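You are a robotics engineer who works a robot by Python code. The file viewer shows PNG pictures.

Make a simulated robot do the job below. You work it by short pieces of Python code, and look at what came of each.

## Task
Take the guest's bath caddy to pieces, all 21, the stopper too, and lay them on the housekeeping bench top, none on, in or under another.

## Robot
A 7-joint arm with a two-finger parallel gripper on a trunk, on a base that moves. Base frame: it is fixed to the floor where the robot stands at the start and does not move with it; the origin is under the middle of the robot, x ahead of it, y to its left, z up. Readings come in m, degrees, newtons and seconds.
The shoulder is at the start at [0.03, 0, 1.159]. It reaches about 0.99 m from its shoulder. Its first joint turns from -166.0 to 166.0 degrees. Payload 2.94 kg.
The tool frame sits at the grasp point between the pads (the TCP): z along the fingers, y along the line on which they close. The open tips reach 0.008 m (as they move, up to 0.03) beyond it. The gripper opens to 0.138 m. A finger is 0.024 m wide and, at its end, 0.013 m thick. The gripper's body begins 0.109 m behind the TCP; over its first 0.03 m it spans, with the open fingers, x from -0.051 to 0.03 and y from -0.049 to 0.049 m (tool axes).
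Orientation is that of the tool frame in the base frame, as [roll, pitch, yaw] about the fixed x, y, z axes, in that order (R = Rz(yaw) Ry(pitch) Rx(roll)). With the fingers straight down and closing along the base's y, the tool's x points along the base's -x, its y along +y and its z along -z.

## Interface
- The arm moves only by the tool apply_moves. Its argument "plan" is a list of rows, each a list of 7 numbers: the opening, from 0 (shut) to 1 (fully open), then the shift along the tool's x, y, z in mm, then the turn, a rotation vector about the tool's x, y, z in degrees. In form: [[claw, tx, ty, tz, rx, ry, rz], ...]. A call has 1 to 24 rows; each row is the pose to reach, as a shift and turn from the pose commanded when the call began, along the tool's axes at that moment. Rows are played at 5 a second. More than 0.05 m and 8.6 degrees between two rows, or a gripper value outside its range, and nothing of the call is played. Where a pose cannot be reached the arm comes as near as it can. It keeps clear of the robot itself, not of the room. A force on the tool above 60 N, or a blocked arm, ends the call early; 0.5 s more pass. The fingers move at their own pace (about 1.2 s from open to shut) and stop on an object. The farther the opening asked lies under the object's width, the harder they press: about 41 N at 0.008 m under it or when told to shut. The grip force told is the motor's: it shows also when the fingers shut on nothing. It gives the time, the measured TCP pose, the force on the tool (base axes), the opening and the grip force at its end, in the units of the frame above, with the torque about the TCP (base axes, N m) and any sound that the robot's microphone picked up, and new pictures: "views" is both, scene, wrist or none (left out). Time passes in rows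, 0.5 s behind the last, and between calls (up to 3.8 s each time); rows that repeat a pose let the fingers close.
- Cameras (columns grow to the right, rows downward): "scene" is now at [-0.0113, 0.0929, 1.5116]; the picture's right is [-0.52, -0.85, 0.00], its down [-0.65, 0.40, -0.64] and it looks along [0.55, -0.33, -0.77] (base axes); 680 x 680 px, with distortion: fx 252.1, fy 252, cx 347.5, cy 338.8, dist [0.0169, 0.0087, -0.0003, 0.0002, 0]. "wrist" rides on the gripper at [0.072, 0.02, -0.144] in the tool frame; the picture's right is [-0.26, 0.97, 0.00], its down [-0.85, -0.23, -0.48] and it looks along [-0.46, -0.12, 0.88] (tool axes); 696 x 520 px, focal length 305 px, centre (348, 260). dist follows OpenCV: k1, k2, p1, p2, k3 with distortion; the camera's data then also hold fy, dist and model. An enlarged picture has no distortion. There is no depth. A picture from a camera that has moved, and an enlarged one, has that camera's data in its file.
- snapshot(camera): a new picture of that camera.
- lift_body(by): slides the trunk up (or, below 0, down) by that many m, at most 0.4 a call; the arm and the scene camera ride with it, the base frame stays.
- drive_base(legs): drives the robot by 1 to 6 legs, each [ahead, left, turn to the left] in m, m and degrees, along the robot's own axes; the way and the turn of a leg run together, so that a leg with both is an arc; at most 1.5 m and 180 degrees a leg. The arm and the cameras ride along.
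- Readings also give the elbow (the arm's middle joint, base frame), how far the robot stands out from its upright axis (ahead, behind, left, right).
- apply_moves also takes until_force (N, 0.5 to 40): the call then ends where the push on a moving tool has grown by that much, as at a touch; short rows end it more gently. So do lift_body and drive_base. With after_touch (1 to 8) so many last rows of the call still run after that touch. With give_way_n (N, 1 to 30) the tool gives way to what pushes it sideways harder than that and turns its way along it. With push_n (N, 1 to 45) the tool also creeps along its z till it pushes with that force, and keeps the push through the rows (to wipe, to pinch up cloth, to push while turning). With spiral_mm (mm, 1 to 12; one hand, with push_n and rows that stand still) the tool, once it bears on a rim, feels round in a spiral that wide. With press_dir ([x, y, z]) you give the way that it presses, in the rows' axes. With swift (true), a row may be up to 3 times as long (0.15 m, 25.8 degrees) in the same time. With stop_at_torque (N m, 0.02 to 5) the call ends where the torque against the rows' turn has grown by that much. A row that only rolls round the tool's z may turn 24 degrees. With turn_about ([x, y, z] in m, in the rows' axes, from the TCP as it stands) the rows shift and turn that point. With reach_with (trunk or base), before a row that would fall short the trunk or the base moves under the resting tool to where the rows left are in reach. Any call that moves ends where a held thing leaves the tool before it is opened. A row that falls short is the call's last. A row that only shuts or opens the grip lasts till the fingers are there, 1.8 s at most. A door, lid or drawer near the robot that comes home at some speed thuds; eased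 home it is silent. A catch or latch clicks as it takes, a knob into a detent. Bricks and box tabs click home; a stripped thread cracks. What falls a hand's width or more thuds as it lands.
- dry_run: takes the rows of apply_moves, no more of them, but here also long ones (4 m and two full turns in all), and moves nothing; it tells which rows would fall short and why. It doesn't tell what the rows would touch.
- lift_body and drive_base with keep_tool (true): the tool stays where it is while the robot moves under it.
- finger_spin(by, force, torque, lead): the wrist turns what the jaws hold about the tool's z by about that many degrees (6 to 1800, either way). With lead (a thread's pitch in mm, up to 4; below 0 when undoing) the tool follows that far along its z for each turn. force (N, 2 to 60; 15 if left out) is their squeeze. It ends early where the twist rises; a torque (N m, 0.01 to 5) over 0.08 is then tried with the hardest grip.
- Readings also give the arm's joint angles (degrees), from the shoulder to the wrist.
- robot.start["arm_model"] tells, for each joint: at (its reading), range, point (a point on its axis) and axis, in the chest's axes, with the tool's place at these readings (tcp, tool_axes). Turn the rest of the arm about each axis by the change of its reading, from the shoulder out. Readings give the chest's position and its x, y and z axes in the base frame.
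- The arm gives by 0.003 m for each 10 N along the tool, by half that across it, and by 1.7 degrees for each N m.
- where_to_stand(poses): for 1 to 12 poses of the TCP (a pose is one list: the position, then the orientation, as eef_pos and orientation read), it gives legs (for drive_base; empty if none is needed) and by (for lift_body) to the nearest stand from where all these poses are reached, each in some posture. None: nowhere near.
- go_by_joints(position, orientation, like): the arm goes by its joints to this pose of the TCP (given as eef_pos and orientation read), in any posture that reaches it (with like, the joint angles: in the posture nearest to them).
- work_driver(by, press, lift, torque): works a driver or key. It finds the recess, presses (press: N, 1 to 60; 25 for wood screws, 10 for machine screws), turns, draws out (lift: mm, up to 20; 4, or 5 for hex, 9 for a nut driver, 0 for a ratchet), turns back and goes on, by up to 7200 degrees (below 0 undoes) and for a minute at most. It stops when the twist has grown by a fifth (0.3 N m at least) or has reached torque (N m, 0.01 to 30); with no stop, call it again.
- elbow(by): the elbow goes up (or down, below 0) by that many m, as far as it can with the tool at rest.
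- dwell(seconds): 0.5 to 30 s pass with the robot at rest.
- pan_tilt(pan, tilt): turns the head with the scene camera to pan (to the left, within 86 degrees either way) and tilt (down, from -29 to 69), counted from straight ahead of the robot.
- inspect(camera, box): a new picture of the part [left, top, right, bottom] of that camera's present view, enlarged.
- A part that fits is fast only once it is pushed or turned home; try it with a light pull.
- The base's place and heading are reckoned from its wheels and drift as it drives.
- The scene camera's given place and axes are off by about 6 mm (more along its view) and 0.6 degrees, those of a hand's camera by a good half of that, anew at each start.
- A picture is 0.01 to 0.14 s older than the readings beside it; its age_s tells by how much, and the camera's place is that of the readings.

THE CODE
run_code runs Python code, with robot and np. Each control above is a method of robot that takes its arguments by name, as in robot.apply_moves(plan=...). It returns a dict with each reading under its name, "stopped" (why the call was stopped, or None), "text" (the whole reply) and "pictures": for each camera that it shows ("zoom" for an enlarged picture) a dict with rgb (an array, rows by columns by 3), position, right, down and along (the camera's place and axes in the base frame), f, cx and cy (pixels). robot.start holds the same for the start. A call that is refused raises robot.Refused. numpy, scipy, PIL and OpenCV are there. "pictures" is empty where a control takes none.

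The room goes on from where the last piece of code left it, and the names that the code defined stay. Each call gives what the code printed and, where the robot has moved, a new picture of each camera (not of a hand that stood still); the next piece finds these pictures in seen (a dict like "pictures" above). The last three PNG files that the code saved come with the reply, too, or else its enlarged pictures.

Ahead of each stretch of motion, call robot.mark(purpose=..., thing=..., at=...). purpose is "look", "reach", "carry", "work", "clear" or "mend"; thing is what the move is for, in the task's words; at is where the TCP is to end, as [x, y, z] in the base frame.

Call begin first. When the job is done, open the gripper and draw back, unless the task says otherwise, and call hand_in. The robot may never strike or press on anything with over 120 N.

Request:
begin()

```text
The code runs in /workdir/runs/start0.
time_s: 0.0
eef_pos: [0.2766, -0.3536, 1.0861]
orientation: [180.0, -0.1, -179.9]
ft_force: [-0.2, -0.1, -0.3]
wrist_torque: [-0.01, 0.0, 0.02]
width: 0.138
gripper_force: 0.0
joint angles: [57.5, 12.5, 2.6, 107.5, -0.7, 59.9, -54.6]
elbow: [0.0887, -0.0937, 1.5024]
trunk travel left (down, up): [-0.379, 0.074]
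robot x, y, heading: [0.0002, -0.0003, 0.0]
stands out: [0.327, 0.283, 0.283, 0.447]
chest position: [-0.0, 0.0, 1.1582]
chest axes: [[1.0, 0.0, 0.0], [0.0, 1.0, 0.0], [0.0, 0.0, 1.0]]
head pan, tilt: [-31.5, 50.1]
at 0 s; pictures: scene, wrist
```

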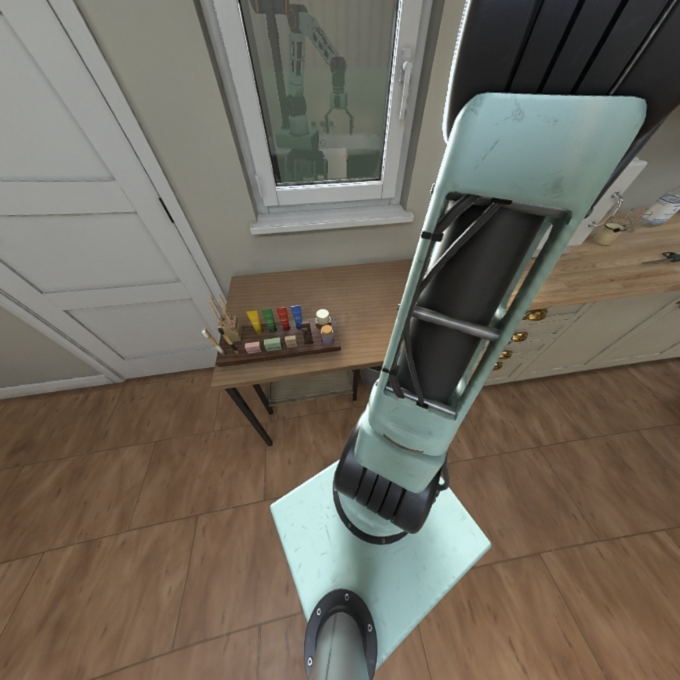

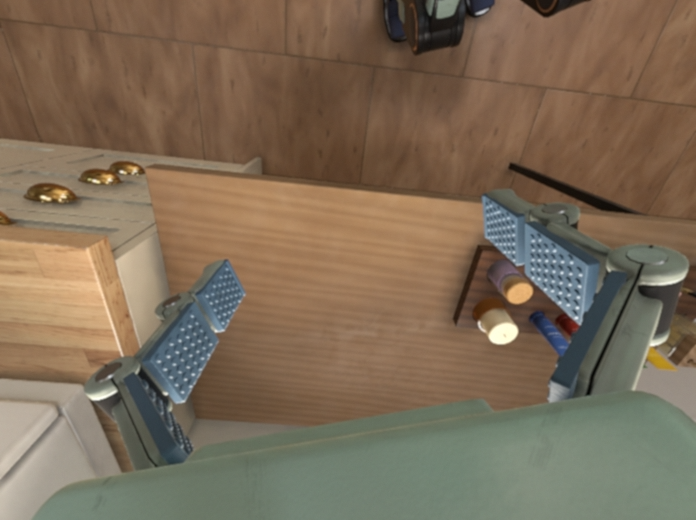

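```python
from PIL import Image
import cv2, json
print(robot.start.keys())
print(robot.start['arm_model'])
p=robot.start['pictures']
for k,v in p.items():
    print(k,{a:b for a,b in v.items() if a!='rgb'})
r=robot.inspect(camera='scene',box=[190,270,360,390])
z=r['pictures']['zoom']
print({a:b for a,b in z.items() if a!='rgb'}, z['rgb'].shape)
print(r['text'])
```

```text
dict_keys(['stopped', 'text', 'time_s', 'eef_pos', 'orientation', 'ft_force', 'wrist_torque', 'width', 'gripper_force', 'joint angles', 'elbow', 'trunk travel left (down, up)', 'robot x, y, heading', 'stands out', 'chest position', 'chest axes', 'head pan, tilt', 'pictures', 'arm_model'])
{'at': [57.48, 12.53, 2.58, 107.55, -0.65, 59.94, -54.64], 'range': [[-164.0, 164.0], [-84.0, 118.0], [-147.0, 147.0], [2.0, 147.0], [-164.0, 164.0], [-115.0, 115.0], [-172.0, 172.0]], 'point': [[0.03, 0.0, -0.14], [0.03, 0.0, 0.0], [0.0426, -0.0198, 0.1054], [0.0912, -0.0932, 0.344], [0.1569, -0.1864, 0.3175], [0.2761, -0.3544, 0.1983], [0.2761, -0.3544, 0.1283]], 'axis': [[0.0, 0.0, -1.0], [0.8433, 0.5375, 0.0], [0.1166, -0.1829, 0.9762], [0.8188, 0.574, 0.0098], [0.5008, -0.7059, -0.501], [0.8155, 0.5787, -0.0001], [-0.0001, 0.0, -1.0]], 'slides': [False, False, False, False, False, False, False], 'tcp': [0.2761, -0.3544, -0.0737], 'tool_axes': [[-1.0, 0.0, 0.0001], [0.0, 1.0, 0.0], [-0.0001, 0.0, -1.0]]}
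scene {'position': array([-0.0113,  0.0929,  1.5116]), 'right': array([-0.5221, -0.8529,  0.    ]), 'down': array([-0.6546,  0.4007, -0.6411]), 'along': array([ 0.5468, -0.3347, -0.7675]), 'f': 252.1, 'cx': 347.5, 'cy': 338.8, 'fy': 252.0, 'dist': array([ 0.0169,  0.0087, -0.0003,  0.0002,  0.    ]), 'model': 'radial', 'age_s': 0.03}
wrist {'position': array([ 0.2038, -0.334 ,  1.23  ]), 'right': array([2.603e-01, 9.656e-01, 9.000e-04]), 'down': array([ 0.8486, -0.2292,  0.4767]), 'along': array([ 0.4605, -0.1234, -0.879 ]), 'f': 304.7, 'cx': 348.0, 'cy': 260.0, 'age_s': 0.04}
{'position': array([-0.0113,  0.0929,  1.5116]), 'right': array([-0.5221, -0.8529,  0.    ]), 'down': array([-0.6546,  0.4007, -0.6411]), 'along': array([ 0.5468, -0.3347, -0.7675]), 'f': 1015.7, 'cx': 629.6, 'cy': 375.3, 'age_s': 0.03} (680, 680, 3)
4.03 times; it has an f, cx and cy of its own
at 0 s; pictures: 002_zoom.png
```

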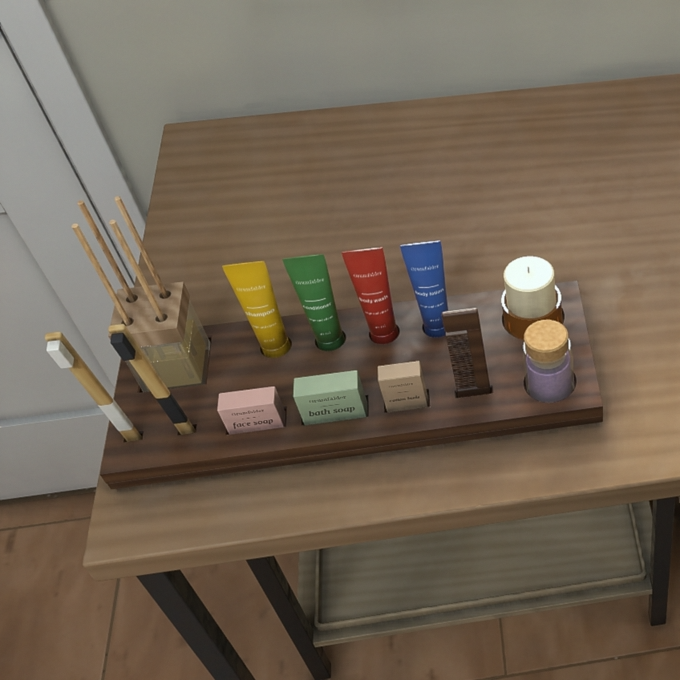

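```python
Z={}
for n,b in dict(a=[195,285,270,360],b=[240,295,315,370],c=[285,295,350,360]).items():
    r=robot.inspect(camera='scene',box=b)
    Z[n]=r['pictures']['zoom']
Z['all']=z
```

```text
at 0 s; pictures: 003_zoom.png, 004_zoom.png, 005_zoom.png
```

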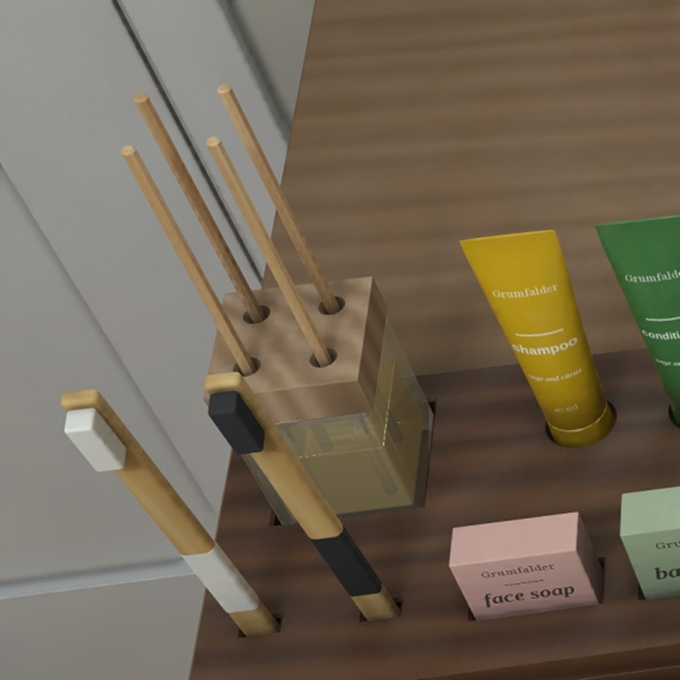

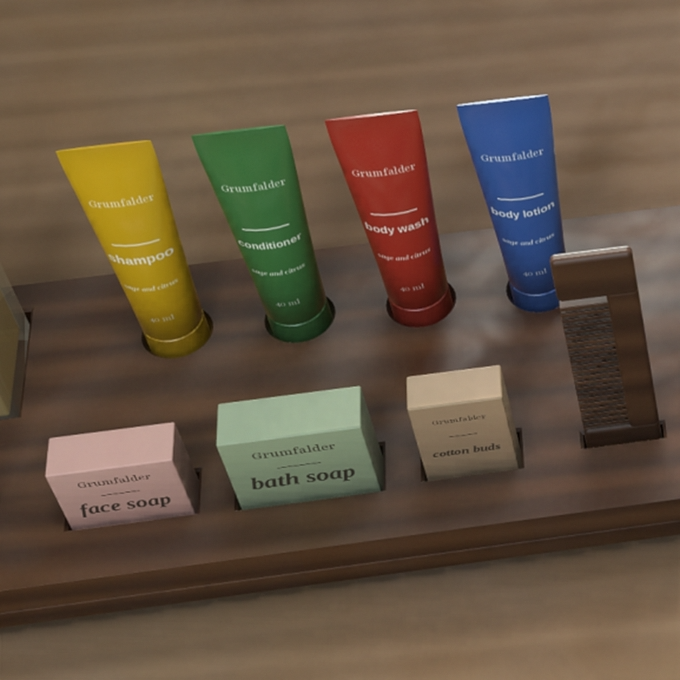

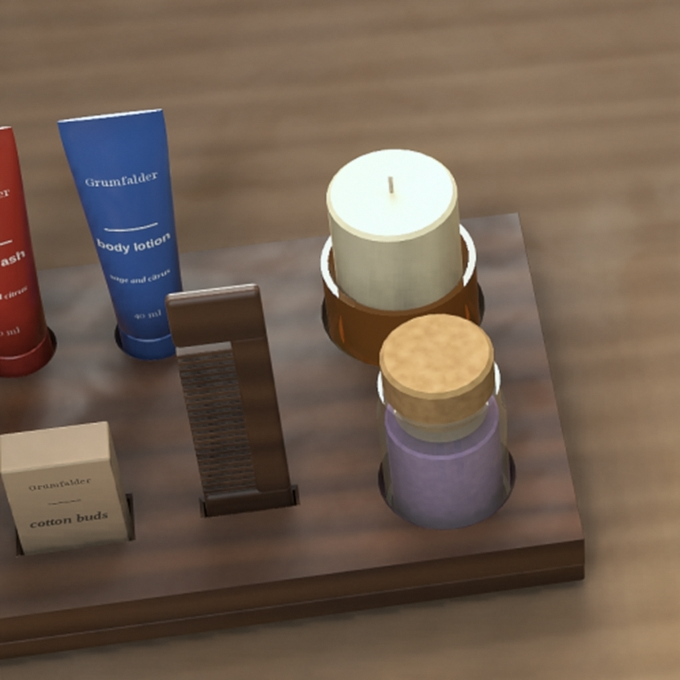

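```python
def ray(c,u,v):
    if 'dist' in c:
        K=np.array([[c['f'],0,c['cx']],[0,c['fy'],c['cy']],[0,0,1]])
        x,y=cv2.undistortPoints(np.array([[[u,v]]],float),K,np.array(c['dist']))[0,0]
    else:
        x=(u-c['cx'])/c['f']; y=(v-c['cy'])/c['f']
    d=np.array(c['along'])+x*np.array(c['right'])+y*np.array(c['down'])
    return np.array(c['position'],float),d/np.linalg.norm(d)
def onz(c,u,v,z):
    o,d=ray(c,u,v); return o+d*(z-o[2])/d[2]
def proj(c,P):
    P=np.array(P,float); q=P-np.array(c['position'])
    x=q@np.array(c['right'])/(q@np.array(c['along'])); y=q@np.array(c['down'])/(q@np.array(c['along']))
    if 'dist' in c:
        k1,k2,p1,p2,k3=c['dist']; r2=x*x+y*y; s=1+k1*r2+k2*r2**2+k3*r2**3
        x,y=x*s+2*p1*x*y+p2*(r2+2*x*x), y*s+p1*(r2+2*y*y)+2*p2*x*y
        return np.stack([c['f']*x+c['cx'],c['fy']*y+c['cy']],-1)
    return np.stack([c['f']*x+c['cx'],c['f']*y+c['cy']],-1)
def tri(obs):
    A=np.zeros((3,3));b=np.zeros(3);R=[]
    for c,u,v in obs:
        o,d=ray(c,u,v);M=np.eye(3)-np.outer(d,d);A+=M;b+=M@o;R.append((o,M))
    P=np.linalg.solve(A,b)
    return P,[round(float(np.linalg.norm(M@(P-o)))*1000,1) for o,M in R]
np.set_printoptions(precision=4,suppress=True,linewidth=160)
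S0=p['scene'];W0=p['wrist']
Z['w']=robot.inspect(camera='wrist',box=[440,235,590,365])['pictures']['zoom']
Z['w2']=robot.inspect(camera='wrist',box=[596,270,696,390])['pictures']['zoom']
Z['d']=robot.inspect(camera='scene',box=[190,220,450,420])['pictures']['zoom']
print(Z['w']['rgb'].shape)
```

```text
(520, 696, 3)
at 0 s; pictures: 006_zoom.png, 007_zoom.png, 008_zoom.png
```

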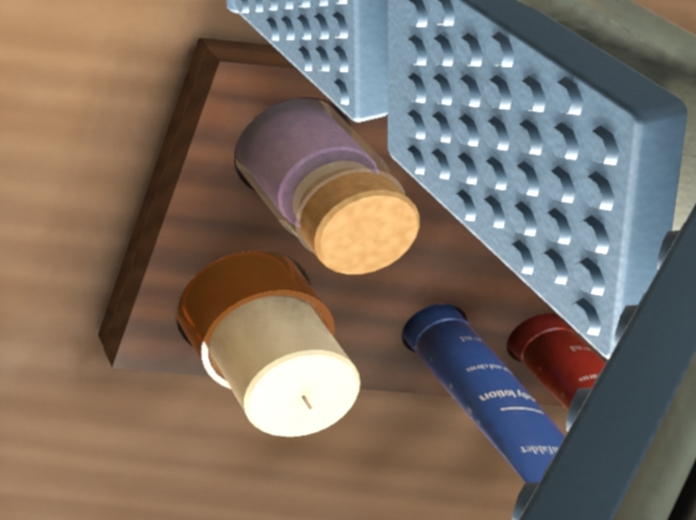

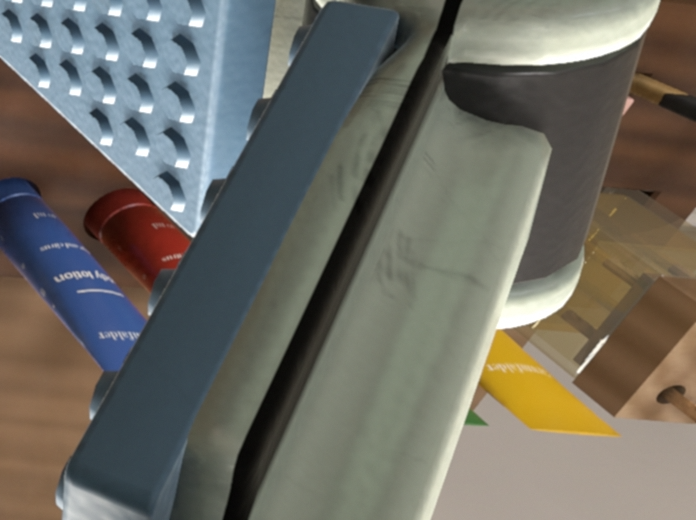

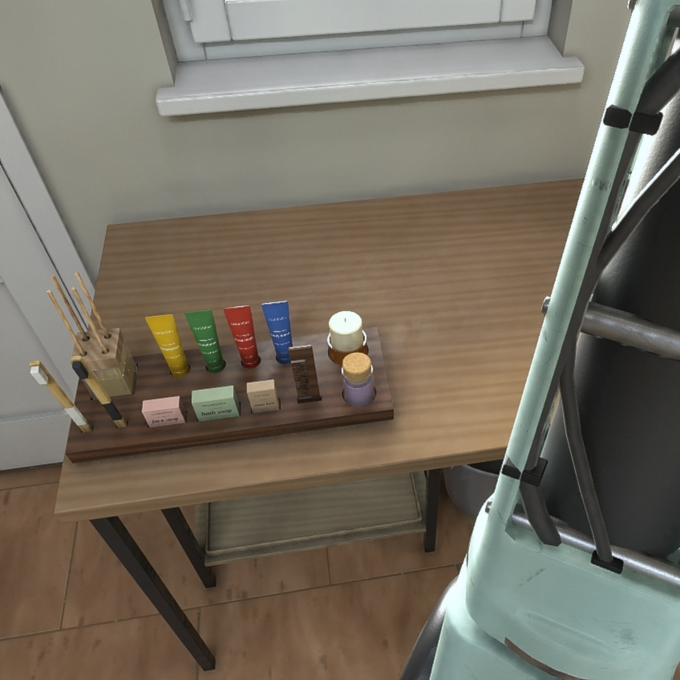

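```python
for n,o in dict(trf=[(Z['c'],585,540),(Z['w'],218,60)],brf=[(Z['c'],584,578),(Z['w'],198,38)],trb=[(Z['c'],518,212),(Z['w'],113,367)],
  wick=[(Z['c'],392,193),(Z['w'],303,395)],cork=[(Z['c'],437,353),(Z['w'],368,233)],
  yr=[(Z['a'],555,230),(Z['w2'],531,429)],yl=[(Z['a'],460,241),(Z['w2'],620,436)]).items():
    print(n,*tri(o))
```

```text
trf [ 0.477  -0.1808  0.7921] [4.3, 4.3]
brf [ 0.4779 -0.1805  0.7696] [4.3, 4.3]
trb [ 0.6261 -0.2382  0.7941] [4.6, 4.6]
wick [ 0.6051 -0.1776  0.8528] [4.5, 4.5]
cork [ 0.526  -0.1536  0.8569] [4.7, 4.7]
yr [0.6903 0.0301 0.9014] [5.0, 5.0]
yl [0.7041 0.0628 0.9005] [5.2, 5.2]
at 0 s; pictures: none, as the robot has not moved
```

```python
zt=0.770; zr=0.793
T={}
for n,(c,u,v,zz) in dict(bench_fl=(Z['all'],83,566,zt),bench_bl=(Z['all'],164,124,zt),bench_f=(Z['all'],679,478,zt),bench_b=(Z['all'],679,75,zt),
   bench_b2=(Z['d'],583,179,zt),bench_f2=(Z['d'],505,447,zt),
   w_fr=(W0,146,167,zt),w_br=(W0,195,419,zt),w_f=(W0,480,204,zt),w_b=(W0,320,425,zt),
   tray_fl=(Z['all'],101,474,zr),tray_fr=(Z['all'],603,406,zr),tray_br=(Z['all'],577,281,zr),tray_fl_b=(Z['all'],111,488,zt)).items():
    T[n]=onz(c,u,v,zz);print(n,T[n])
def ang(a,b): d=T[b]-T[a]; return np.degrees(np.arctan2(d[1],d[0])),np.linalg.norm(d)
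print(ang('bench_f','bench_fl'),ang('bench_fl','bench_bl'),ang('bench_b2','bench_bl'),ang('w_fr','bench_fl'),ang('w_fr','w_br'))
print(ang('tray_fr','tray_fl'),ang('tray_fr','tray_br'))
```

```text
bench_fl [0.5774 0.2596 0.77  ]
bench_bl [1.1434 0.0407 0.77  ]
bench_f [ 0.3943 -0.2062  0.77  ]
bench_b [ 0.9061 -0.5418  0.77  ]
bench_b2 [ 0.8011 -0.8032  0.77  ]
bench_f2 [ 0.3628 -0.2854  0.77  ]
w_fr [ 0.2168 -0.6452  0.77  ]
w_br [ 0.7673 -0.8649  0.77  ]
w_f [ 0.4025 -0.1735  0.77  ]
w_b [ 0.8676 -0.5831  0.77  ]
tray_fl [0.6424 0.2212 0.793 ]
tray_fr [ 0.4825 -0.1813  0.793 ]
tray_br [ 0.6328 -0.2397  0.793 ]
tray_fl_b [0.6437 0.2213 0.77  ]
(np.float64(68.5330348719703), np.float64(0.5004473156465621)) (np.float64(-21.140702246540226), np.float64(0.6068420470587763)) (np.float64(67.91684324708787), np.float64(0.9106643826404962)) (np.float64(68.26692245805053), np.float64(0.9740260046417276)) (np.float64(-21.7490625401112), np.float64(0.5927191687610285))
(np.float64(68.32312724850767), np.float64(0.4330905710551292)) (np.float64(-21.24273986991653), np.float64(0.1613224016132522))
at 0 s; pictures: none, as the robot has not moved
```

```python
th=np.radians(-21.6)
U=np.array([np.cos(th),np.sin(th),0]);V=np.array([-np.sin(th),np.cos(th),0]);ZZ=np.array([0,0,1.])
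B=np.stack([U,V,ZZ],1)
def toB(P): return np.array(P)@B
def frB(q): return np.array(q,float)@B.T
def onu(c,u,v,uu):
    o,d=ray(c,u,v); return o+d*(uu-o@U)/(d@U)
for n in T: print(n,toB(T[n]))
print()
a,b,c=Z['a'],Z['b'],Z['c']
for n,(cam,u,v) in dict(br1=(a,259,626),br2=(a,380,610),dif_fl=(a,271,527),dif_fr=(a,427,506),dif_br=(a,437,401),
   t1=(b,176,332),t2=(b,300,317),t3=(b,421,301),t4=(b,540,287),
   s1_fl=(b,65,531),s1_fr=(b,199,514),s1_br=(b,202,467),s2_fl=(b,235,510),s2_fr=(b,385,490),s2_br=(b,385,441),s3_fl=(b,421,482),s3_fr=(b,523,468),s3_br=(b,522,426),
   comb_fl=(c,202,517),comb_fr=(c,299,504),comb_br=(c,298,484),jar_l=(c,378,478),jar_r=(c,516,466),cup_l=(c,321,308),cup_r=(c,485,300)).items():
    T[n]=onz(cam,u,v,zr); print(n,toB(T[n]))
print()
for n,(cam,u,v,uu) in dict(br1top=(a,80,398,toB(T['br1'])[0]),br2top=(a,224,381,toB(T['br2'])[0]),
   t1l=(b,56,151,toB(T['t1'])[0]),t1r=(b,151,140,toB(T['t1'])[0]),t4l=(b,457,105,toB(T['t4'])[0]),t4r=(b,548,95,toB(T['t4'])[0]),
   s1l=(b,46,476,toB(T['s1_fl'])[0]+.002),s1r=(b,173,460,toB(T['s1_fl'])[0]+.002),
   s2l=(b,216,446,toB(T['s2_fl'])[0]+.002),s2r=(b,361,427,toB(T['s2_fl'])[0]+.002),
   s3l=(b,408,410,toB(T['s3_fl'])[0]+.002),s3r=(b,502,397,toB(T['s3_fl'])[0]+.002),
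   cbl=(c,166,298,toB(T['comb_fl'])[0]+.002),cbr=(c,259,289,toB(T['comb_fl'])[0]+.002),
   cork=(c,437,353,toB(T['jar_l'])[0]),cand=(c,392,193,toB(T['cup_l'])[0]),
   dif_t=(a,358,374,toB(T['dif_fr'])[0]+.002),dif_g=(a,368,411,toB(T['dif_fr'])[0]+.002)).items():
    T[n]=onu(cam,u,v,uu); print(n,toB(T[n]))
zc=T['dif_t'][2]
for n,(u,v,u2,v2) in dict(r_fl=(246,368,128,150),r_fr=(322,357,213,141),r_bl=(257,314,141,97),r_br=(331,304,224,88)).items():
    T[n]=onz(a,u,v,zc); print(n,toB(T[n]),toB(onu(a,u2,v2,toB(T[n])[0])))
for q in [(358,374),(373,277),(228,294)]: print(toB(onz(a,*q,zc)))
```

```text
bench_fl [0.4413 0.4539 0.77  ]
bench_bl [1.0482 0.4588 0.77  ]
bench_f [ 0.4425 -0.0465  0.77  ]
bench_b [ 1.0419 -0.1702  0.77  ]
bench_b2 [ 1.0405 -0.4519  0.77  ]
bench_f2 [ 0.4424 -0.1318  0.77  ]
w_fr [ 0.4391 -0.5201  0.77  ]
w_br [ 1.0318 -0.5217  0.77  ]
w_f [ 0.4381 -0.0132  0.77  ]
w_b [ 1.0214 -0.2227  0.77  ]
tray_fl [0.5159 0.4421 0.793 ]
tray_fr [0.5153 0.009  0.793 ]
tray_br [0.6767 0.01   0.793 ]
tray_fl_b [0.5171 0.4428 0.77  ]

br1 [0.5521 0.4209 0.793 ]
br2 [0.5521 0.3752 0.793 ]
dif_fl [0.6027 0.4229 0.793 ]
dif_fr [0.6033 0.3619 0.793 ]
dif_br [0.6617 0.363  0.793 ]
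t1 [0.6391 0.3027 0.793 ]
t2 [0.6388 0.2516 0.793 ]
t3 [0.6393 0.2011 0.793 ]
t4 [0.6387 0.151  0.793 ]
s1_fl [0.5404 0.3404 0.793 ]
s1_fr [0.5399 0.2892 0.793 ]
s1_br [0.5637 0.289  0.793 ]
s2_fl [0.5395 0.2753 0.793 ]
s2_fr [0.5394 0.2171 0.793 ]
s2_br [0.5647 0.2169 0.793 ]
s3_fl [0.541 0.203 0.793]
s3_fr [0.5412 0.1627 0.793 ]
s3_br [0.563  0.1621 0.793 ]
comb_fl [0.5473 0.1389 0.793 ]
comb_fr [0.5473 0.1051 0.793 ]
comb_br [0.5564 0.1047 0.793 ]
jar_l [0.5543 0.0766 0.793 ]
jar_r [0.5514 0.0279 0.793 ]
cup_l [0.6398 0.0889 0.793 ]
cup_r [0.6333 0.0281 0.793 ]

br1top [0.5521 0.4316 0.9274]
br2top [0.5521 0.384  0.9272]
t1l [0.6391 0.3194 0.9007]
t1r [0.6391 0.284  0.9007]
t4l [0.6387 0.1675 0.9007]
t4r [0.6387 0.1323 0.9004]
s1l [0.5424 0.3381 0.8249]
s1r [0.5424 0.291  0.8245]
s2l [0.5415 0.2734 0.8304]
s2r [0.5415 0.2189 0.8304]
s3l [0.543  0.2002 0.835 ]
s3r [0.543  0.1643 0.8354]
cbl [0.5493 0.136  0.9014]
cbr [0.5493 0.1066 0.9002]
cork [0.5543 0.0518 0.854 ]
cand [0.6398 0.0582 0.8475]
dif_t [0.6053 0.3637 0.8702]
dif_g [0.6053 0.3667 0.8496]
r_fl [0.6158 0.4062 0.8702] [0.6158 0.4051 0.9804]
r_fr [0.6168 0.3783 0.8702] [0.6168 0.3774 0.9795]
r_bl [0.6449 0.406  0.8702] [0.6449 0.4058 0.9798]
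r_br [0.6456 0.3782 0.8702] [0.6456 0.3779 0.9792]
[0.6053 0.3637 0.8702]
[0.6582 0.3636 0.8702]
[0.6582 0.4187 0.8702]
at 0 s; pictures: none, as the robot has not moved
```

```python
for n,(cam,u,v,zz) in dict(leg_fl=(S0,270,444,0),leg_bl=(S0,271,413,0),leg_r=(S0,355,400,0),wleg=(W0,511,167,0),wheel=(W0,435,50,0.05),wheel2=(W0,548,14,0.05),cab=(W0,261,158,0)).items():
    P=onz(cam,u,v,zz);print(n,P,toB(P))
for zz in (0.3,0.5,0.7,0.8,0.9):
    print(zz,onz(S0,271,507,zz),onz(S0,492,546,zz))
Z['e']=robot.inspect(camera='scene',box=[200,340,420,560])['pictures']['zoom']
Z['f']=robot.inspect(camera='wrist',box=[330,0,696,260])['pictures']['zoom']
Z['g']=robot.inspect(camera='wrist',box=[60,230,330,480])['pictures']['zoom']
```

```text
leg_fl [0.624  0.2286 0.    ] [0.496  0.4423 0.    ]
leg_bl [0.7994 0.1578 0.    ] [0.6852 0.441  0.    ]
leg_r [ 0.5986 -0.3375  0.    ] [ 0.6808 -0.0934  0.    ]
wleg [0.6131 0.2223 0.    ] [0.4882 0.4323 0.    ]
wheel [ 0.1549 -0.0307  0.05  ] [0.1553 0.0284 0.05  ]
wheel2 [0.1536 0.3156 0.05  ] [0.0266 0.35   0.05  ]
cab [ 0.3247 -0.7157  0.    ] [ 0.5654 -0.5459  0.    ]
0.3 [0.2646 0.2822 0.3   ] [-0.2675 -0.3701  0.3   ]
0.5 [0.2191 0.251  0.5   ] [-0.2252 -0.2937  0.5   ]
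0.7 [0.1735 0.2197 0.7   ] [-0.1829 -0.2173  0.7   ]
0.8 [0.1508 0.2041 0.8   ] [-0.1618 -0.179   0.8   ]
0.9 [0.128  0.1885 0.9   ] [-0.1406 -0.1408  0.9   ]
at 0 s; pictures: 009_zoom.png, 010_zoom.png, 011_zoom.png
```

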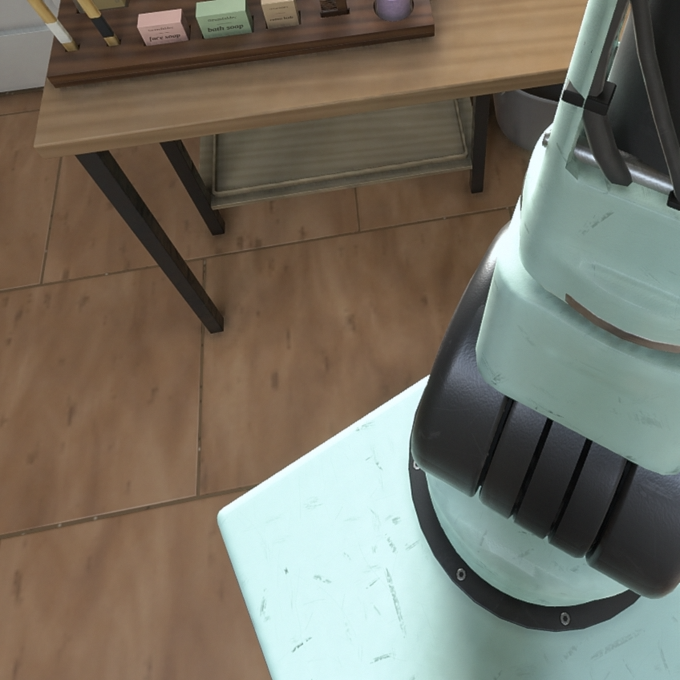

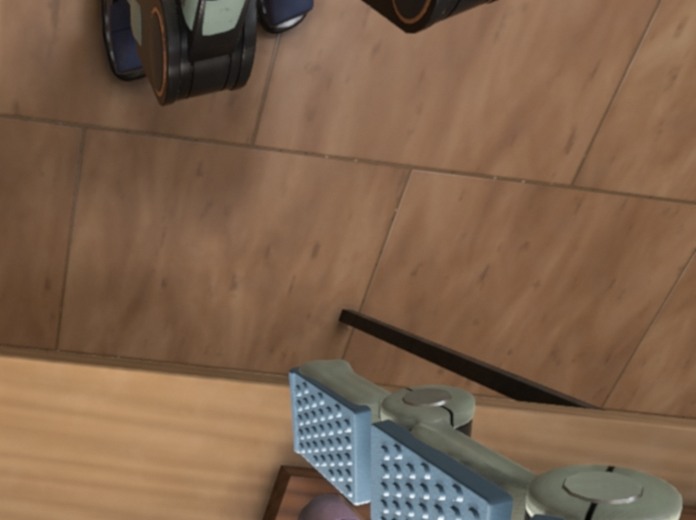

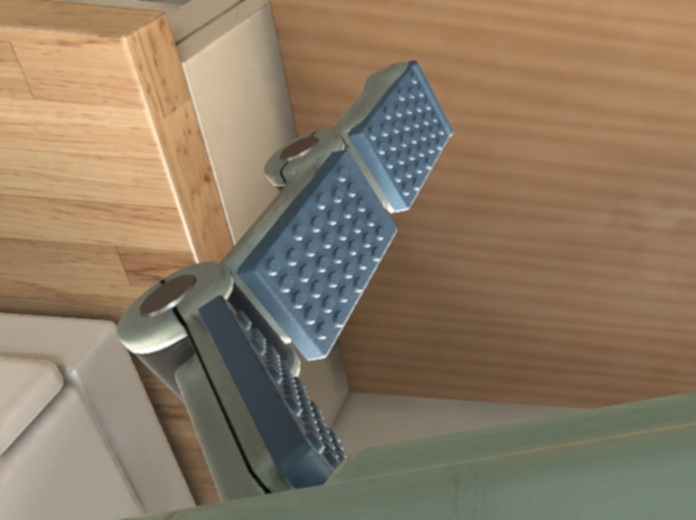

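```python
from scipy.spatial.transform import Rotation as Ro, Slerp
from scipy.optimize import least_squares
def pose(r): return np.array(r['eef_pos'],float),Ro.from_euler('xyz',r['orientation'],degrees=True).as_matrix()
P0,R0=pose(robot.start)
def tool_y(c,u,v,y,P,R):
    o,d=ray(c,u,v);o=R.T@(o-P);d=R.T@d
    return o+d*(y-o[1])/d[1]
for q in [(414,62),(453,133),(408,208),(360,135),(345,152),(396,230),(326,356),(252,275)]: print('L',tool_y(Z['g'],*q,-0.069,P0,R0))
for q in [(291,373),(294,452),(357,503),(357,415)]: print('R',tool_y(Z['f'],*q,0.069,P0,R0))
for q in [(228,10),(355,120),(389,153),(608,357),(638,122)]: print('Rw',tool_y(Z['w'],*q,0.069,P0,R0))
print(R0.T@(W0['position']-P0),R0.T@W0['right'],R0.T@W0['down'],R0.T@W0['along'])
AM=robot.start['arm_model']
q0=np.array(AM['at']);PT=np.array(AM['point']);AX=np.array(AM['axis']);AX/=np.linalg.norm(AX,axis=1)[:,None];RG=np.array(AM['range'])
def rod(a,t):
    K=np.array([[0,-a[2],a[1]],[a[2],0,-a[0]],[-a[1],a[0],0]]);return np.eye(3)+np.sin(t)*K+(1-np.cos(t))*K@K
def fk(q,pts=False):
    R=np.eye(3);t=np.zeros(3);L=[]
    for i in range(7):
        L.append(R@PT[i]+t)
        Ri=rod(AX[i],np.radians(q[i]-q0[i])); t=t+R@(PT[i]-Ri@PT[i]); R=R@Ri
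    P=R@np.array(AM['tcp'])+t; Rt=R@np.array(AM['tool_axes']).T
    return (P,Rt,np.array(L)) if pts else (P,Rt)
print(fk(np.zeros(7),True))
```

```text
L [ 0.0107 -0.069   0.0097]
L [-0.0145 -0.069   0.0105]
L [-0.0125 -0.069  -0.0242]
L [ 0.0108 -0.069  -0.0252]
L [ 0.0114 -0.069  -0.0323]
L [-0.0124 -0.069  -0.0319]
L [-0.0115 -0.069  -0.0659]
L [ 0.0117 -0.069  -0.0672]
R [ 0.017   0.069  -0.0069]
R [-0.0053  0.069  -0.0056]
R [-0.0015  0.069  -0.0392]
R [ 0.0186  0.069  -0.0394]
Rw [-0.0049  0.069  -0.0061]
Rw [-0.0022  0.069  -0.0384]
Rw [-0.0021  0.069  -0.045 ]
Rw [-0.0006  0.069  -0.0757]
Rw [ 0.0196  0.069  -0.0759]
[ 0.073   0.0197 -0.1438] [-0.262   0.9651 -0.0014] [-0.8474 -0.2307 -0.4782] [-0.4618 -0.1242  0.8782]
(array([0.03 , 0.   , 0.982]), array([[ 1.    ,  0.0002, -0.0001],
       [-0.0002,  1.    , -0.    ],
       [ 0.0001,  0.    ,  1.    ]]), array([[ 0.03  ,  0.    , -0.14  ],
       [ 0.03  ,  0.    ,  0.    ],
       [ 0.03  , -0.    ,  0.108 ],
       [ 0.0642, -0.    ,  0.36  ],
       [ 0.03  ,  0.    ,  0.472 ],
       [ 0.03  ,  0.    ,  0.71  ],
       [ 0.03  ,  0.    ,  0.78  ]]))
at 0 s; pictures: none, as the robot has not moved
```

```python
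def Rtool(yaw,alpha):
    """bench frame. yaw: direction (deg from +u to +v) to which the fingers lean for alpha>0 (= tool -x when vertical). camera opposite."""
    a=np.radians(alpha);y_=np.radians(yaw)
    h=np.cos(y_)*U+np.sin(y_)*V
    z=np.sin(a)*h-np.cos(a)*ZZ; y=np.cross(ZZ,h); x=np.cross(y,z)
    return np.stack([x,y,z],1)
def ik_up(P,R,base):
    bx,by,hd,hz=base
    Rb=rod(ZZ,np.radians(hd)); Pc=Rb.T@(P-np.array([bx,by,hz])); Rc=Rb.T@R
    w=Pc-Rc[:,2]*0.272-np.array([0.03,0,0])
    j1=-np.degrees(np.arctan2(w[1],w[0]))
    d=np.linalg.norm(w);l1=np.hypot(.36,.0342);l2=np.hypot(.35,.0342)
    if d>l1+l2: return None,d
    e=np.arccos((l1*l1+l2*l2-d*d)/(2*l1*l2)); a1=np.arctan2(.0342,.36);a2=np.arctan2(.0342,.35)
    j4=np.degrees(np.pi-e+a1+a2)
    j2=np.degrees(np.arctan2(np.hypot(w[0],w[1]),w[2])-np.arccos((l1*l1+d*d-l2*l2)/(2*l1*d))-a1)
    _,Rf=fk([j1,j2,0,j4,0,0,0])
    M=Rf.T@Rc
    a,b,c=Ro.from_matrix(M).as_euler('ZYZ',degrees=True)
    return np.array([j1,j2,0,j4,a,b,c]),d
print(ik_up(P0,R0,(0,0,0,1.159)))
KP=dict(cork=((.553,.052,.84),90,0),t1=((.639,.303,.87),90,0),t1p=((.735,.27,.85),90,0),s1=((.552,.315,.805),90,0),
 comb=((.552,.122,.885),0,45),br1=((.552,.421,.89),0,50),br1up=((.552,.421,.96),0,50),reed=((.616,.378,.96),90,55),reedup=((.645,.406,1.08),90,55),
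 lay1=((.49,-.25,.78),90,-40),lay2=((.73,-.25,.78),90,-40),bottle=((.632,.392,.82),90,0),pl=((.76,-.15,.79),90,0),pl2=((.5,-.05,.79),90,0))
for ub,vb,hd,hz in [(0.10,0.05,-21.6,1.159),(0.10,0.05,-21.6,1.04),(0.10,0.0,-21.6,1.04),(0.08,0.0,0,1.04)]:
    b=frB([ub,vb,0]);print('---',ub,vb,hd,hz)
    for n,(q,yaw,al) in KP.items():
        R=Rtool(yaw,al);P=frB(q)-0.03*R[:,2]
        j,d=ik_up(P,R,(b[0],b[1],hd,hz))
        ok='' if j is None else np.round(np.linalg.norm(Ro.from_matrix((rod(ZZ,np.radians(hd))@fk(j)[1]).T@R).as_rotvec()),3)
        print(n.ljust(7),None if j is None else np.round(j),round(d,3),ok)
```

```text
(array([ 55.0564,  12.451 ,   0.    , 107.4914,  -0.0927,  60.1176, -55.1133]), np.float64(0.4750988745378905))
--- 0.1 0.05 -21.6 1.159
cork    [ -0.  34.   0. 118.  -0.  27. -90.] 0.423 0.0
t1      [-26.  47.   0.  85.   0.  48. -64.] 0.569 0.0
t1p     [-20.  60.   0.  62.   0.  58. -70.] 0.644 0.0
s1      [-32.  46.   0. 102.  -0.  32. -58.] 0.501 0.0
comb    [ -19.   31.    0.  154. -162.   49. -178.] 0.229 0.0
br1     [ -63.   42.    0.  118. -100.   44.  154.] 0.424 0.0
br1up   [-63.  32.   0. 119. -90.  43. 142.] 0.417 0.0
reed    [  -9.   42.    0.  104.   75.   57. -138.] 0.493 0.0
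reedup  [ -12.   34.    0.   94.   66.   61. -118.] 0.535 0.0
lay1    [ 16.  52.   0. 122. -99.  39. -10.] 0.403 0.0
lay2    [ 10.  70.   0.  68. -56.  50. -59.] 0.627 0.0
bottle  [-34.  57.   0.  74.   0.  49. -56.] 0.609 0.0
pl      [  18.   69.    0.   54.    0.   57. -108.] 0.664 0.0
pl2     [  15.   39.    0.  125.   -0.   16. -105.] 0.389 0.0
--- 0.1 0.05 -21.6 1.04
cork    [ -0.  20.   0. 116.   0.  45. -90.] 0.435 0.0
t1      [-26.  37.   0.  81.   0.  62. -64.] 0.584 0.0
t1p     [-20.  51.   0.  58.   0.  70. -70.] 0.653 0.0
s1      [-32.  33.   0. 101.   0.  46. -58.] 0.503 0.0
comb    [ -19.    1.    0.  154. -142.   22.  158.] 0.228 0.0
br1     [-63.  26.   0. 119. -83.  43. 131.] 0.419 0.0
br1up   [-63.  18.   0. 116. -72.  46. 117.] 0.432 0.0
reed    [  -9.   29.    0.  102.   67.   61. -122.] 0.501 0.0
reedup  [ -12.   26.    0.   85.   59.   69. -102.] 0.568 0.0
lay1    [ 16.  32.   0. 127. -81.  39. -33.] 0.376 0.0
lay2    [ 10.  57.   0.  73. -51.  55. -68.] 0.61 0.0
bottle  [-34.  47.   0.  73.   0.  61. -56.] 0.613 0.0
pl      [  18.   59.    0.   54.    0.   67. -108.] 0.663 0.0
pl2     [  15.   21.    0.  125.   -0.   34. -105.] 0.387 0.0
--- 0.1 0.0 -21.6 1.04
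cork    [ -7.  20.   0. 115.   0.  45. -83.] 0.438 0.0
t1      [-31.  41.   0.  74.   0.  65. -59.] 0.607 0.0
t1p     [-24.  56.   0.  50.   0.  74. -66.] 0.672 0.0
s1      [-37.  36.   0.  95.   0.  49. -53.] 0.531 0.0
comb    [ -30.    3.    0.  150. -123.   25.  148.] 0.249 0.0
br1     [-66.  31.   0. 110. -77.  46. 126.] 0.464 0.0
br1up   [-66.  23.   0. 107. -68.  49. 113.] 0.476 0.0
reed    [ -15.   31.    0.   99.   69.   58. -119.] 0.512 0.0
reedup  [-17.  28.   0.  82.  60.  65. -98.] 0.58 0.0
lay1    [  9.  31.   0. 129. -76.  41. -30.] 0.365 0.0
lay2    [  5.  56.   0.  76. -50.  57. -64.] 0.603 0.0
bottle  [-38.  52.   0.  63.   0.  66. -52.] 0.642 0.0
pl      [  13.   56.    0.   60.    0.   64. -103.] 0.65 0.0
pl2     [  8.  20.   0. 127.  -0.  33. -98.] 0.377 0.0
--- 0.08 0.0 0 1.04
cork    [ 16.  23.   0. 111.   0.  46. -85.] 0.458 0.0
t1      [ -7.  43.   0.  70.   0.  67. -61.] 0.62 0.0
t1p     [ -1.  60.   0.  42.   0.  78. -68.] 0.688 0.0
s1      [-13.  38.   0.  92.   0.  50. -56.] 0.542 0.0
comb    [  -4.    5.    0.  148. -129.   23.  150.] 0.262 0.0
br1     [-41.  31.   0. 110. -79.  44. 125.] 0.464 0.0
br1up   [-41.  23.   0. 107. -69.  47. 112.] 0.476 0.0
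reed    [   8.   33.    0.   95.   67.   60. -118.] 0.53 0.0
reedup  [  6.  31.   0.  78.  59.  67. -97.] 0.596 0.0
lay1    [ 32.  33.   0. 125. -74.  41. -34.] 0.389 0.0
lay2    [ 28.  59.   0.  68. -48.  59. -68.] 0.626 0.0
bottle  [-14.  54.   0.  58.   0.  68. -54.] 0.653 0.0
pl      [  35.   61.    0.   49.    0.   69. -104.] 0.674 0.0
pl2     [ 30.  22.   0. 123.  -0.  35. -99.] 0.4 0.0
at 0 s; pictures: none, as the robot has not moved
```

```python
robot.mark(purpose='reach',thing='bath caddy',at=[float(x) for x in frB([0.417,-0.304,1.086])])
r=robot.drive_base(legs=[[0.148,0.023,-21.6]])
print(r['text']); S1=r['pictures']['scene']
robot.mark(purpose='look',thing='bath caddy',at=[float(x) for x in r['eef_pos']])
r=robot.pan_tilt(pan=0,tilt=52)
print(r['text']); S2=r['pictures']['scene']; last=r
```

```text
time_s: 1.8
eef_pos: [0.276, -0.4358, 1.086]
orientation: [180.0, 0.1, 158.8]
ft_force: [-0.8, 0.4, 0.9]
wrist_torque: [0.0, -0.01, 0.04]
width: 0.138
gripper_force: 0.0
joint angles: [57.5, 12.5, 2.6, 107.5, -0.6, 59.9, -54.7]
elbow: [0.199, -0.1255, 1.5051]
trunk travel left (down, up): [-0.379, 0.074]
robot x, y, heading: [0.1446, -0.0026, -21.2]
stands out: [0.327, 0.283, 0.283, 0.447]
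chest position: [0.1465, -0.0055, 1.1602]
chest axes: [[0.9325, -0.3612, -0.0002], [0.3612, 0.9325, 0.0], [0.0002, -0.0001, 1.0]]
head pan, tilt: [-31.5, 50.1]
time_s: 3.2
eef_pos: [0.2761, -0.4358, 1.0861]
orientation: [180.0, 0.1, 158.8]
ft_force: [-0.4, -1.2, -0.3]
wrist_torque: [0.0, 0.01, -0.01]
width: 0.138
gripper_force: 0.0
joint angles: [57.5, 12.5, 2.6, 107.5, -0.7, 59.9, -54.6]
elbow: [0.196, -0.1253, 1.5042]
trunk travel left (down, up): [-0.379, 0.074]
robot x, y, heading: [0.1451, -0.0026, -21.2]
stands out: [0.327, 0.283, 0.283, 0.447]
chest position: [0.1469, -0.0055, 1.1602]
chest axes: [[0.9323, -0.3616, 0.0], [0.3616, 0.9323, 0.0], [0.0, 0.0, 1.0]]
head pan, tilt: [-0.1, 52.0]
at 3 s; pictures: scene, wrist
```

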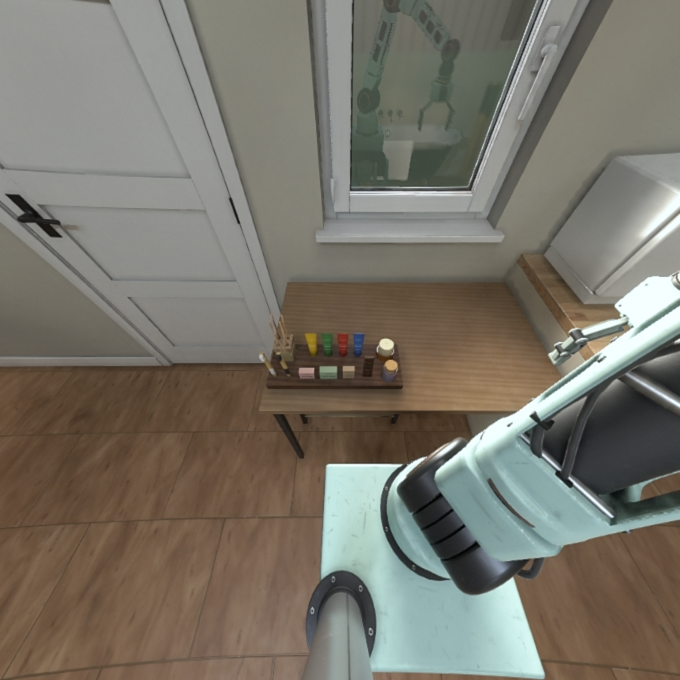

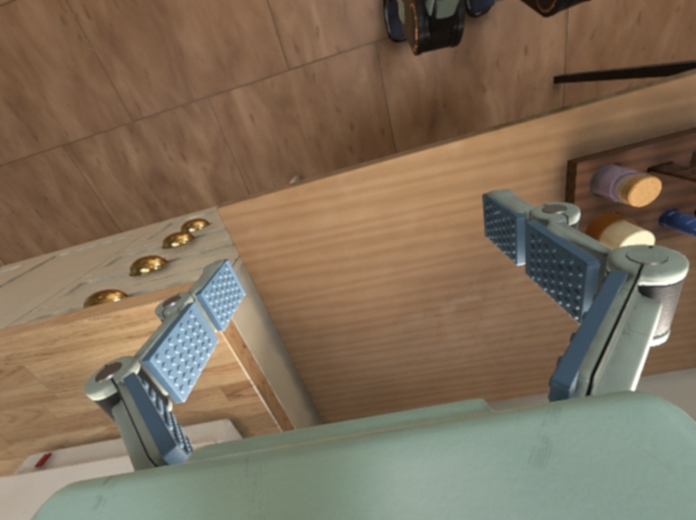

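```python
S2=seen['scene'];W1=seen['wrist']
print({a:b for a,b in S2.items() if a!='rgb'})
Z['s2l']=robot.inspect(camera='scene',box=[252,308,342,398])['pictures']['zoom']
Z['s2r']=robot.inspect(camera='scene',box=[322,315,412,405])['pictures']['zoom']
Z['s2g']=robot.inspect(camera='scene',box=[535,260,680,405])['pictures']['zoom']
```

```text
{'position': array([0.1942, 0.1211, 1.5091]), 'right': array([-0.3629, -0.9318,  0.    ]), 'down': array([-0.7338,  0.2858, -0.6163]), 'along': array([ 0.5742, -0.2237, -0.7875]), 'f': 252.1, 'cx': 347.5, 'cy': 338.8, 'fy': 252.0, 'dist': array([ 0.0169,  0.0087, -0.0003,  0.0002,  0.    ]), 'model': 'radial', 'age_s': 0.055}
at 3 s; pictures: 015_zoom.png, 016_zoom.png, 017_zoom.png
```

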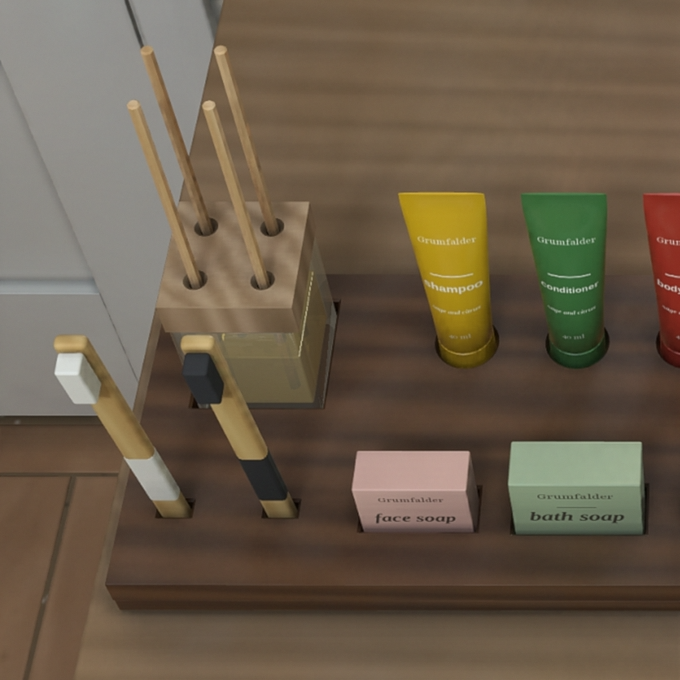

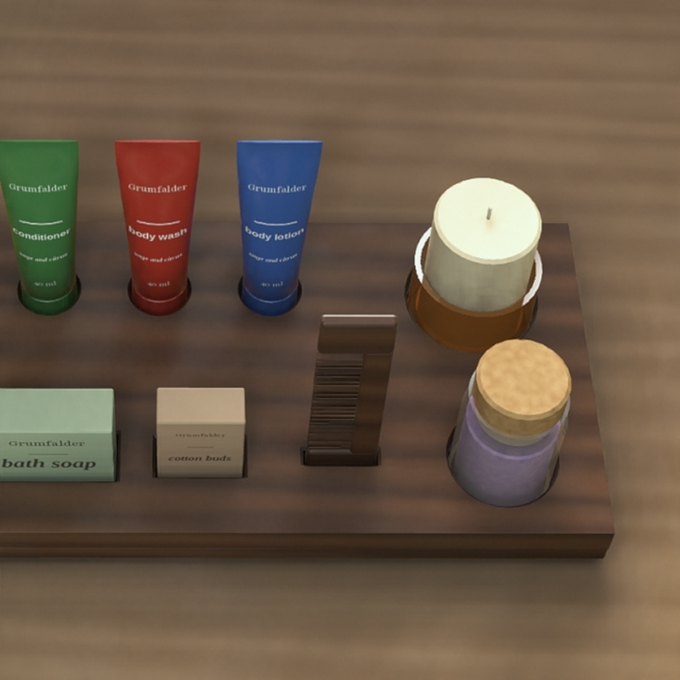

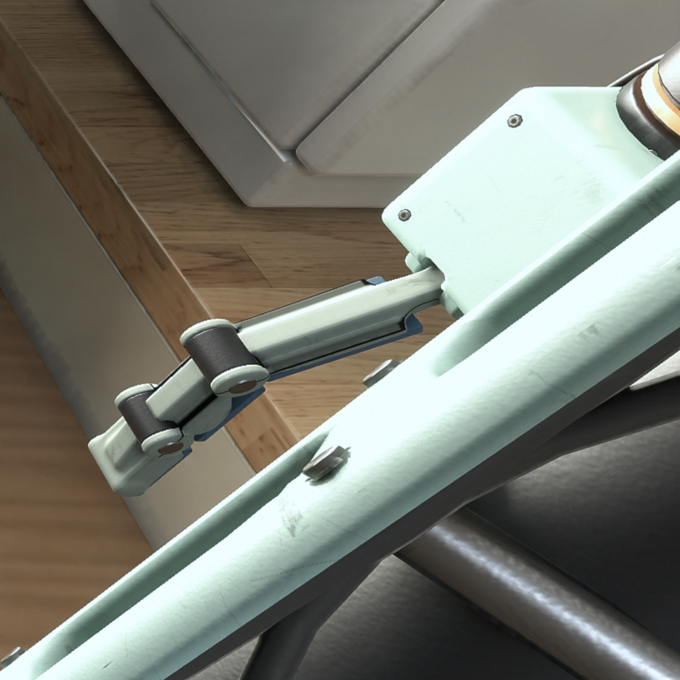

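```python
OFF=0.03; WMAX=0.138
st=dict(P=pose(last)[0],R=Ro.from_euler('xyz',[180,0,158.8],degrees=True).as_matrix(),w=WMAX)
def slerp(Ra,Rb,t): return Ra@Ro.from_rotvec(t*Ro.from_matrix(Ra.T@Rb).as_rotvec()).as_matrix()
def rang(Ra,Rb): return np.degrees(np.linalg.norm(Ro.from_matrix(Ra.T@Rb).as_rotvec()))
def tipB(): return toB(st['P']+OFF*st['R'][:,2])
def wp(q,R=None,w=None,v=0.046,r=0.03): return dict(G=frB(q),R=R,w=w,v=v,r=r)
def mix(a,b,t): return (a[0]+(b[0]-a[0])*t,slerp(a[1],b[1],t),a[2]+(b[2]-a[2])*t)
def plan_path(wps,rot=8.0,acc=0.016):
    K=[(st['P']+OFF*st['R'][:,2],st['R'],st['w'])]
    for x in wps: K.append((x['G'],K[-1][1] if x['R'] is None else x['R'],K[-1][2] if x['w'] is None else x['w']))
    n=len(wps);L=[max(np.linalg.norm(K[i+1][0]-K[i][0]),1e-6) for i in range(n)]
    D=[K[0]];Vm=[]
    for i in range(n):
        t0=0 if i==0 else min(wps[i-1]['r']/L[i],0.5); t1=1 if i==n-1 else 1-min(wps[i]['r']/L[i],0.5)
        if t1>t0+1e-9:
            for t in np.linspace(t0,t1,31)[1:]: D.append(mix(K[i],K[i+1],t));Vm.append(wps[i]['v'])
        if i<n-1 and wps[i]['r']>0:
            A=mix(K[i],K[i+1],t1);C=mix(K[i+1],K[i+2],min(wps[i]['r']/L[i+1],0.5))
            for t in np.linspace(0,1,21)[1:]:
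                D.append(mix(mix(A,K[i+1],t),mix(K[i+1],C,t),t));Vm.append(wps[i]['v']*(1-t)+wps[i+1]['v']*t)
    Pt=np.array([d[0]-OFF*d[1][:,2] for d in D])
    dl=np.linalg.norm(np.diff(Pt,axis=0),axis=1);da=np.array([rang(D[i][1],D[i+1][1]) for i in range(len(D)-1)])
    ds=np.maximum(np.maximum(dl,da/rot*0.046),1e-9)
    vm=ds/np.maximum(np.maximum(dl/np.array(Vm),da/rot),1e-9)
    v=vm.copy();pv=0.006
    for i in range(len(v)): v[i]=min(v[i],np.sqrt(pv*pv+2*acc*ds[i]));pv=v[i]
    pv=0.006
    for i in range(len(v))[::-1]: v[i]=min(v[i],np.sqrt(pv*pv+2*acc*ds[i]));pv=v[i]
    tt=np.r_[0,np.cumsum(ds/v)];N=int(np.ceil(tt[-1]-1e-6));out=[]
    for t in np.linspace(0,tt[-1],N+1)[1:]:
        i=min(np.searchsorted(tt,t,side='right')-1,len(D)-2);m=mix(D[i],D[i+1],(t-tt[i])/(tt[i+1]-tt[i]))
        out.append((m[0]-OFF*m[1][:,2],m[1],m[2]))
    return out
def to_rows(ps):
    return [[float(np.clip(w/WMAX,0,1))]+[float(x) for x in st['R'].T@(P-st['P'])*1000]+[float(x) for x in np.degrees(Ro.from_matrix(st['R'].T@R).as_rotvec())] for P,R,w in ps]
def report(r):
    P,R=pose(r)
    extra=[l for l in r['text'].split('\n') if not any(l.startswith(k) for k in ['time_s','eef_pos','orientation','ft_force','wrist_torque','width','gripper_force','joint angles','elbow','trunk travel','robot x','stands out','chest','head pan'])]
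    print('t',r['time_s'],'tip',toB(P+OFF*R[:,2]),'err mm',np.round(toB(P-st['P'])*1000,1),'deg',round(rang(R,st['R']),2),'F',np.round(toB(r['ft_force']),1),'w',r['width'],'gf',r['gripper_force'],'q',r['joint angles'],'stop',r['stopped'],extra)
def play(ps,**kw):
    global last
    while ps:
        k=len(ps) if len(ps)<=24 else (len(ps)+1)//2 if len(ps)<=48 else 24
        ch,ps=ps[:k],ps[k:]
        r=robot.apply_moves(plan=to_rows(ch),**kw);last=r
        st.update(P=ch[-1][0],R=ch[-1][1],w=ch[-1][2])
        print(len(ch),'rows',end=' ');report(r)
        if r['stopped']:
            P,R=pose(r);st['P']=P
            if rang(R,st['R'])>0.5: st['R']=R
            break
    return r
def hold(ps,w,n=1): 
    P,R=(ps[-1][0],ps[-1][1]) if ps else (st['P'],st['R'])
    return ps+[(P,R,w)]*n
def mark(purpose,thing,ps): robot.mark(purpose=purpose,thing=thing,at=[round(float(x),4) for x in ps[-1][0]])
def dry(ps):
    q=ps if len(ps)<=24 else [ps[int(i)] for i in np.round(np.linspace(0,len(ps)-1,24))]
    t=robot.dry_run(plan=to_rows(q))['text'];print(len(ps),'rows; dry:',t);return t
for n,(cam,u,v,zz) in dict(fl=(Z['s2l'],106,585,zr),fr=(Z['s2r'],614,534,zr),br=(Z['s2r'],569,223,zr),frb=(Z['s2r'],605,558,zt),wick=(Z['s2r'],488,219,.8475),cork=(Z['s2r'],524,378,.854)).items(): print(n,toB(onz(cam,u,v,zz)))
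Z['w1']=robot.inspect(camera='wrist',box=[555,130,696,260])['pictures']['zoom']
RV=Rtool(90,0)
ps=plan_path([wp([0.636,0.058,0.97],RV,0.078,r=0.06),wp([0.636,0.058,0.90])])
dry(ps)
```

```text
fl [0.5084 0.4425 0.793 ]
fr [0.5099 0.0107 0.793 ]
br [0.6715 0.0107 0.793 ]
frb [0.5105 0.0105 0.77  ]
wick [0.6327 0.0588 0.8475]
cork [0.5477 0.0527 0.854 ]
14 rows; dry: every row is in reach
at 3 s; pictures: scene, wrist, 018_zoom.png
```

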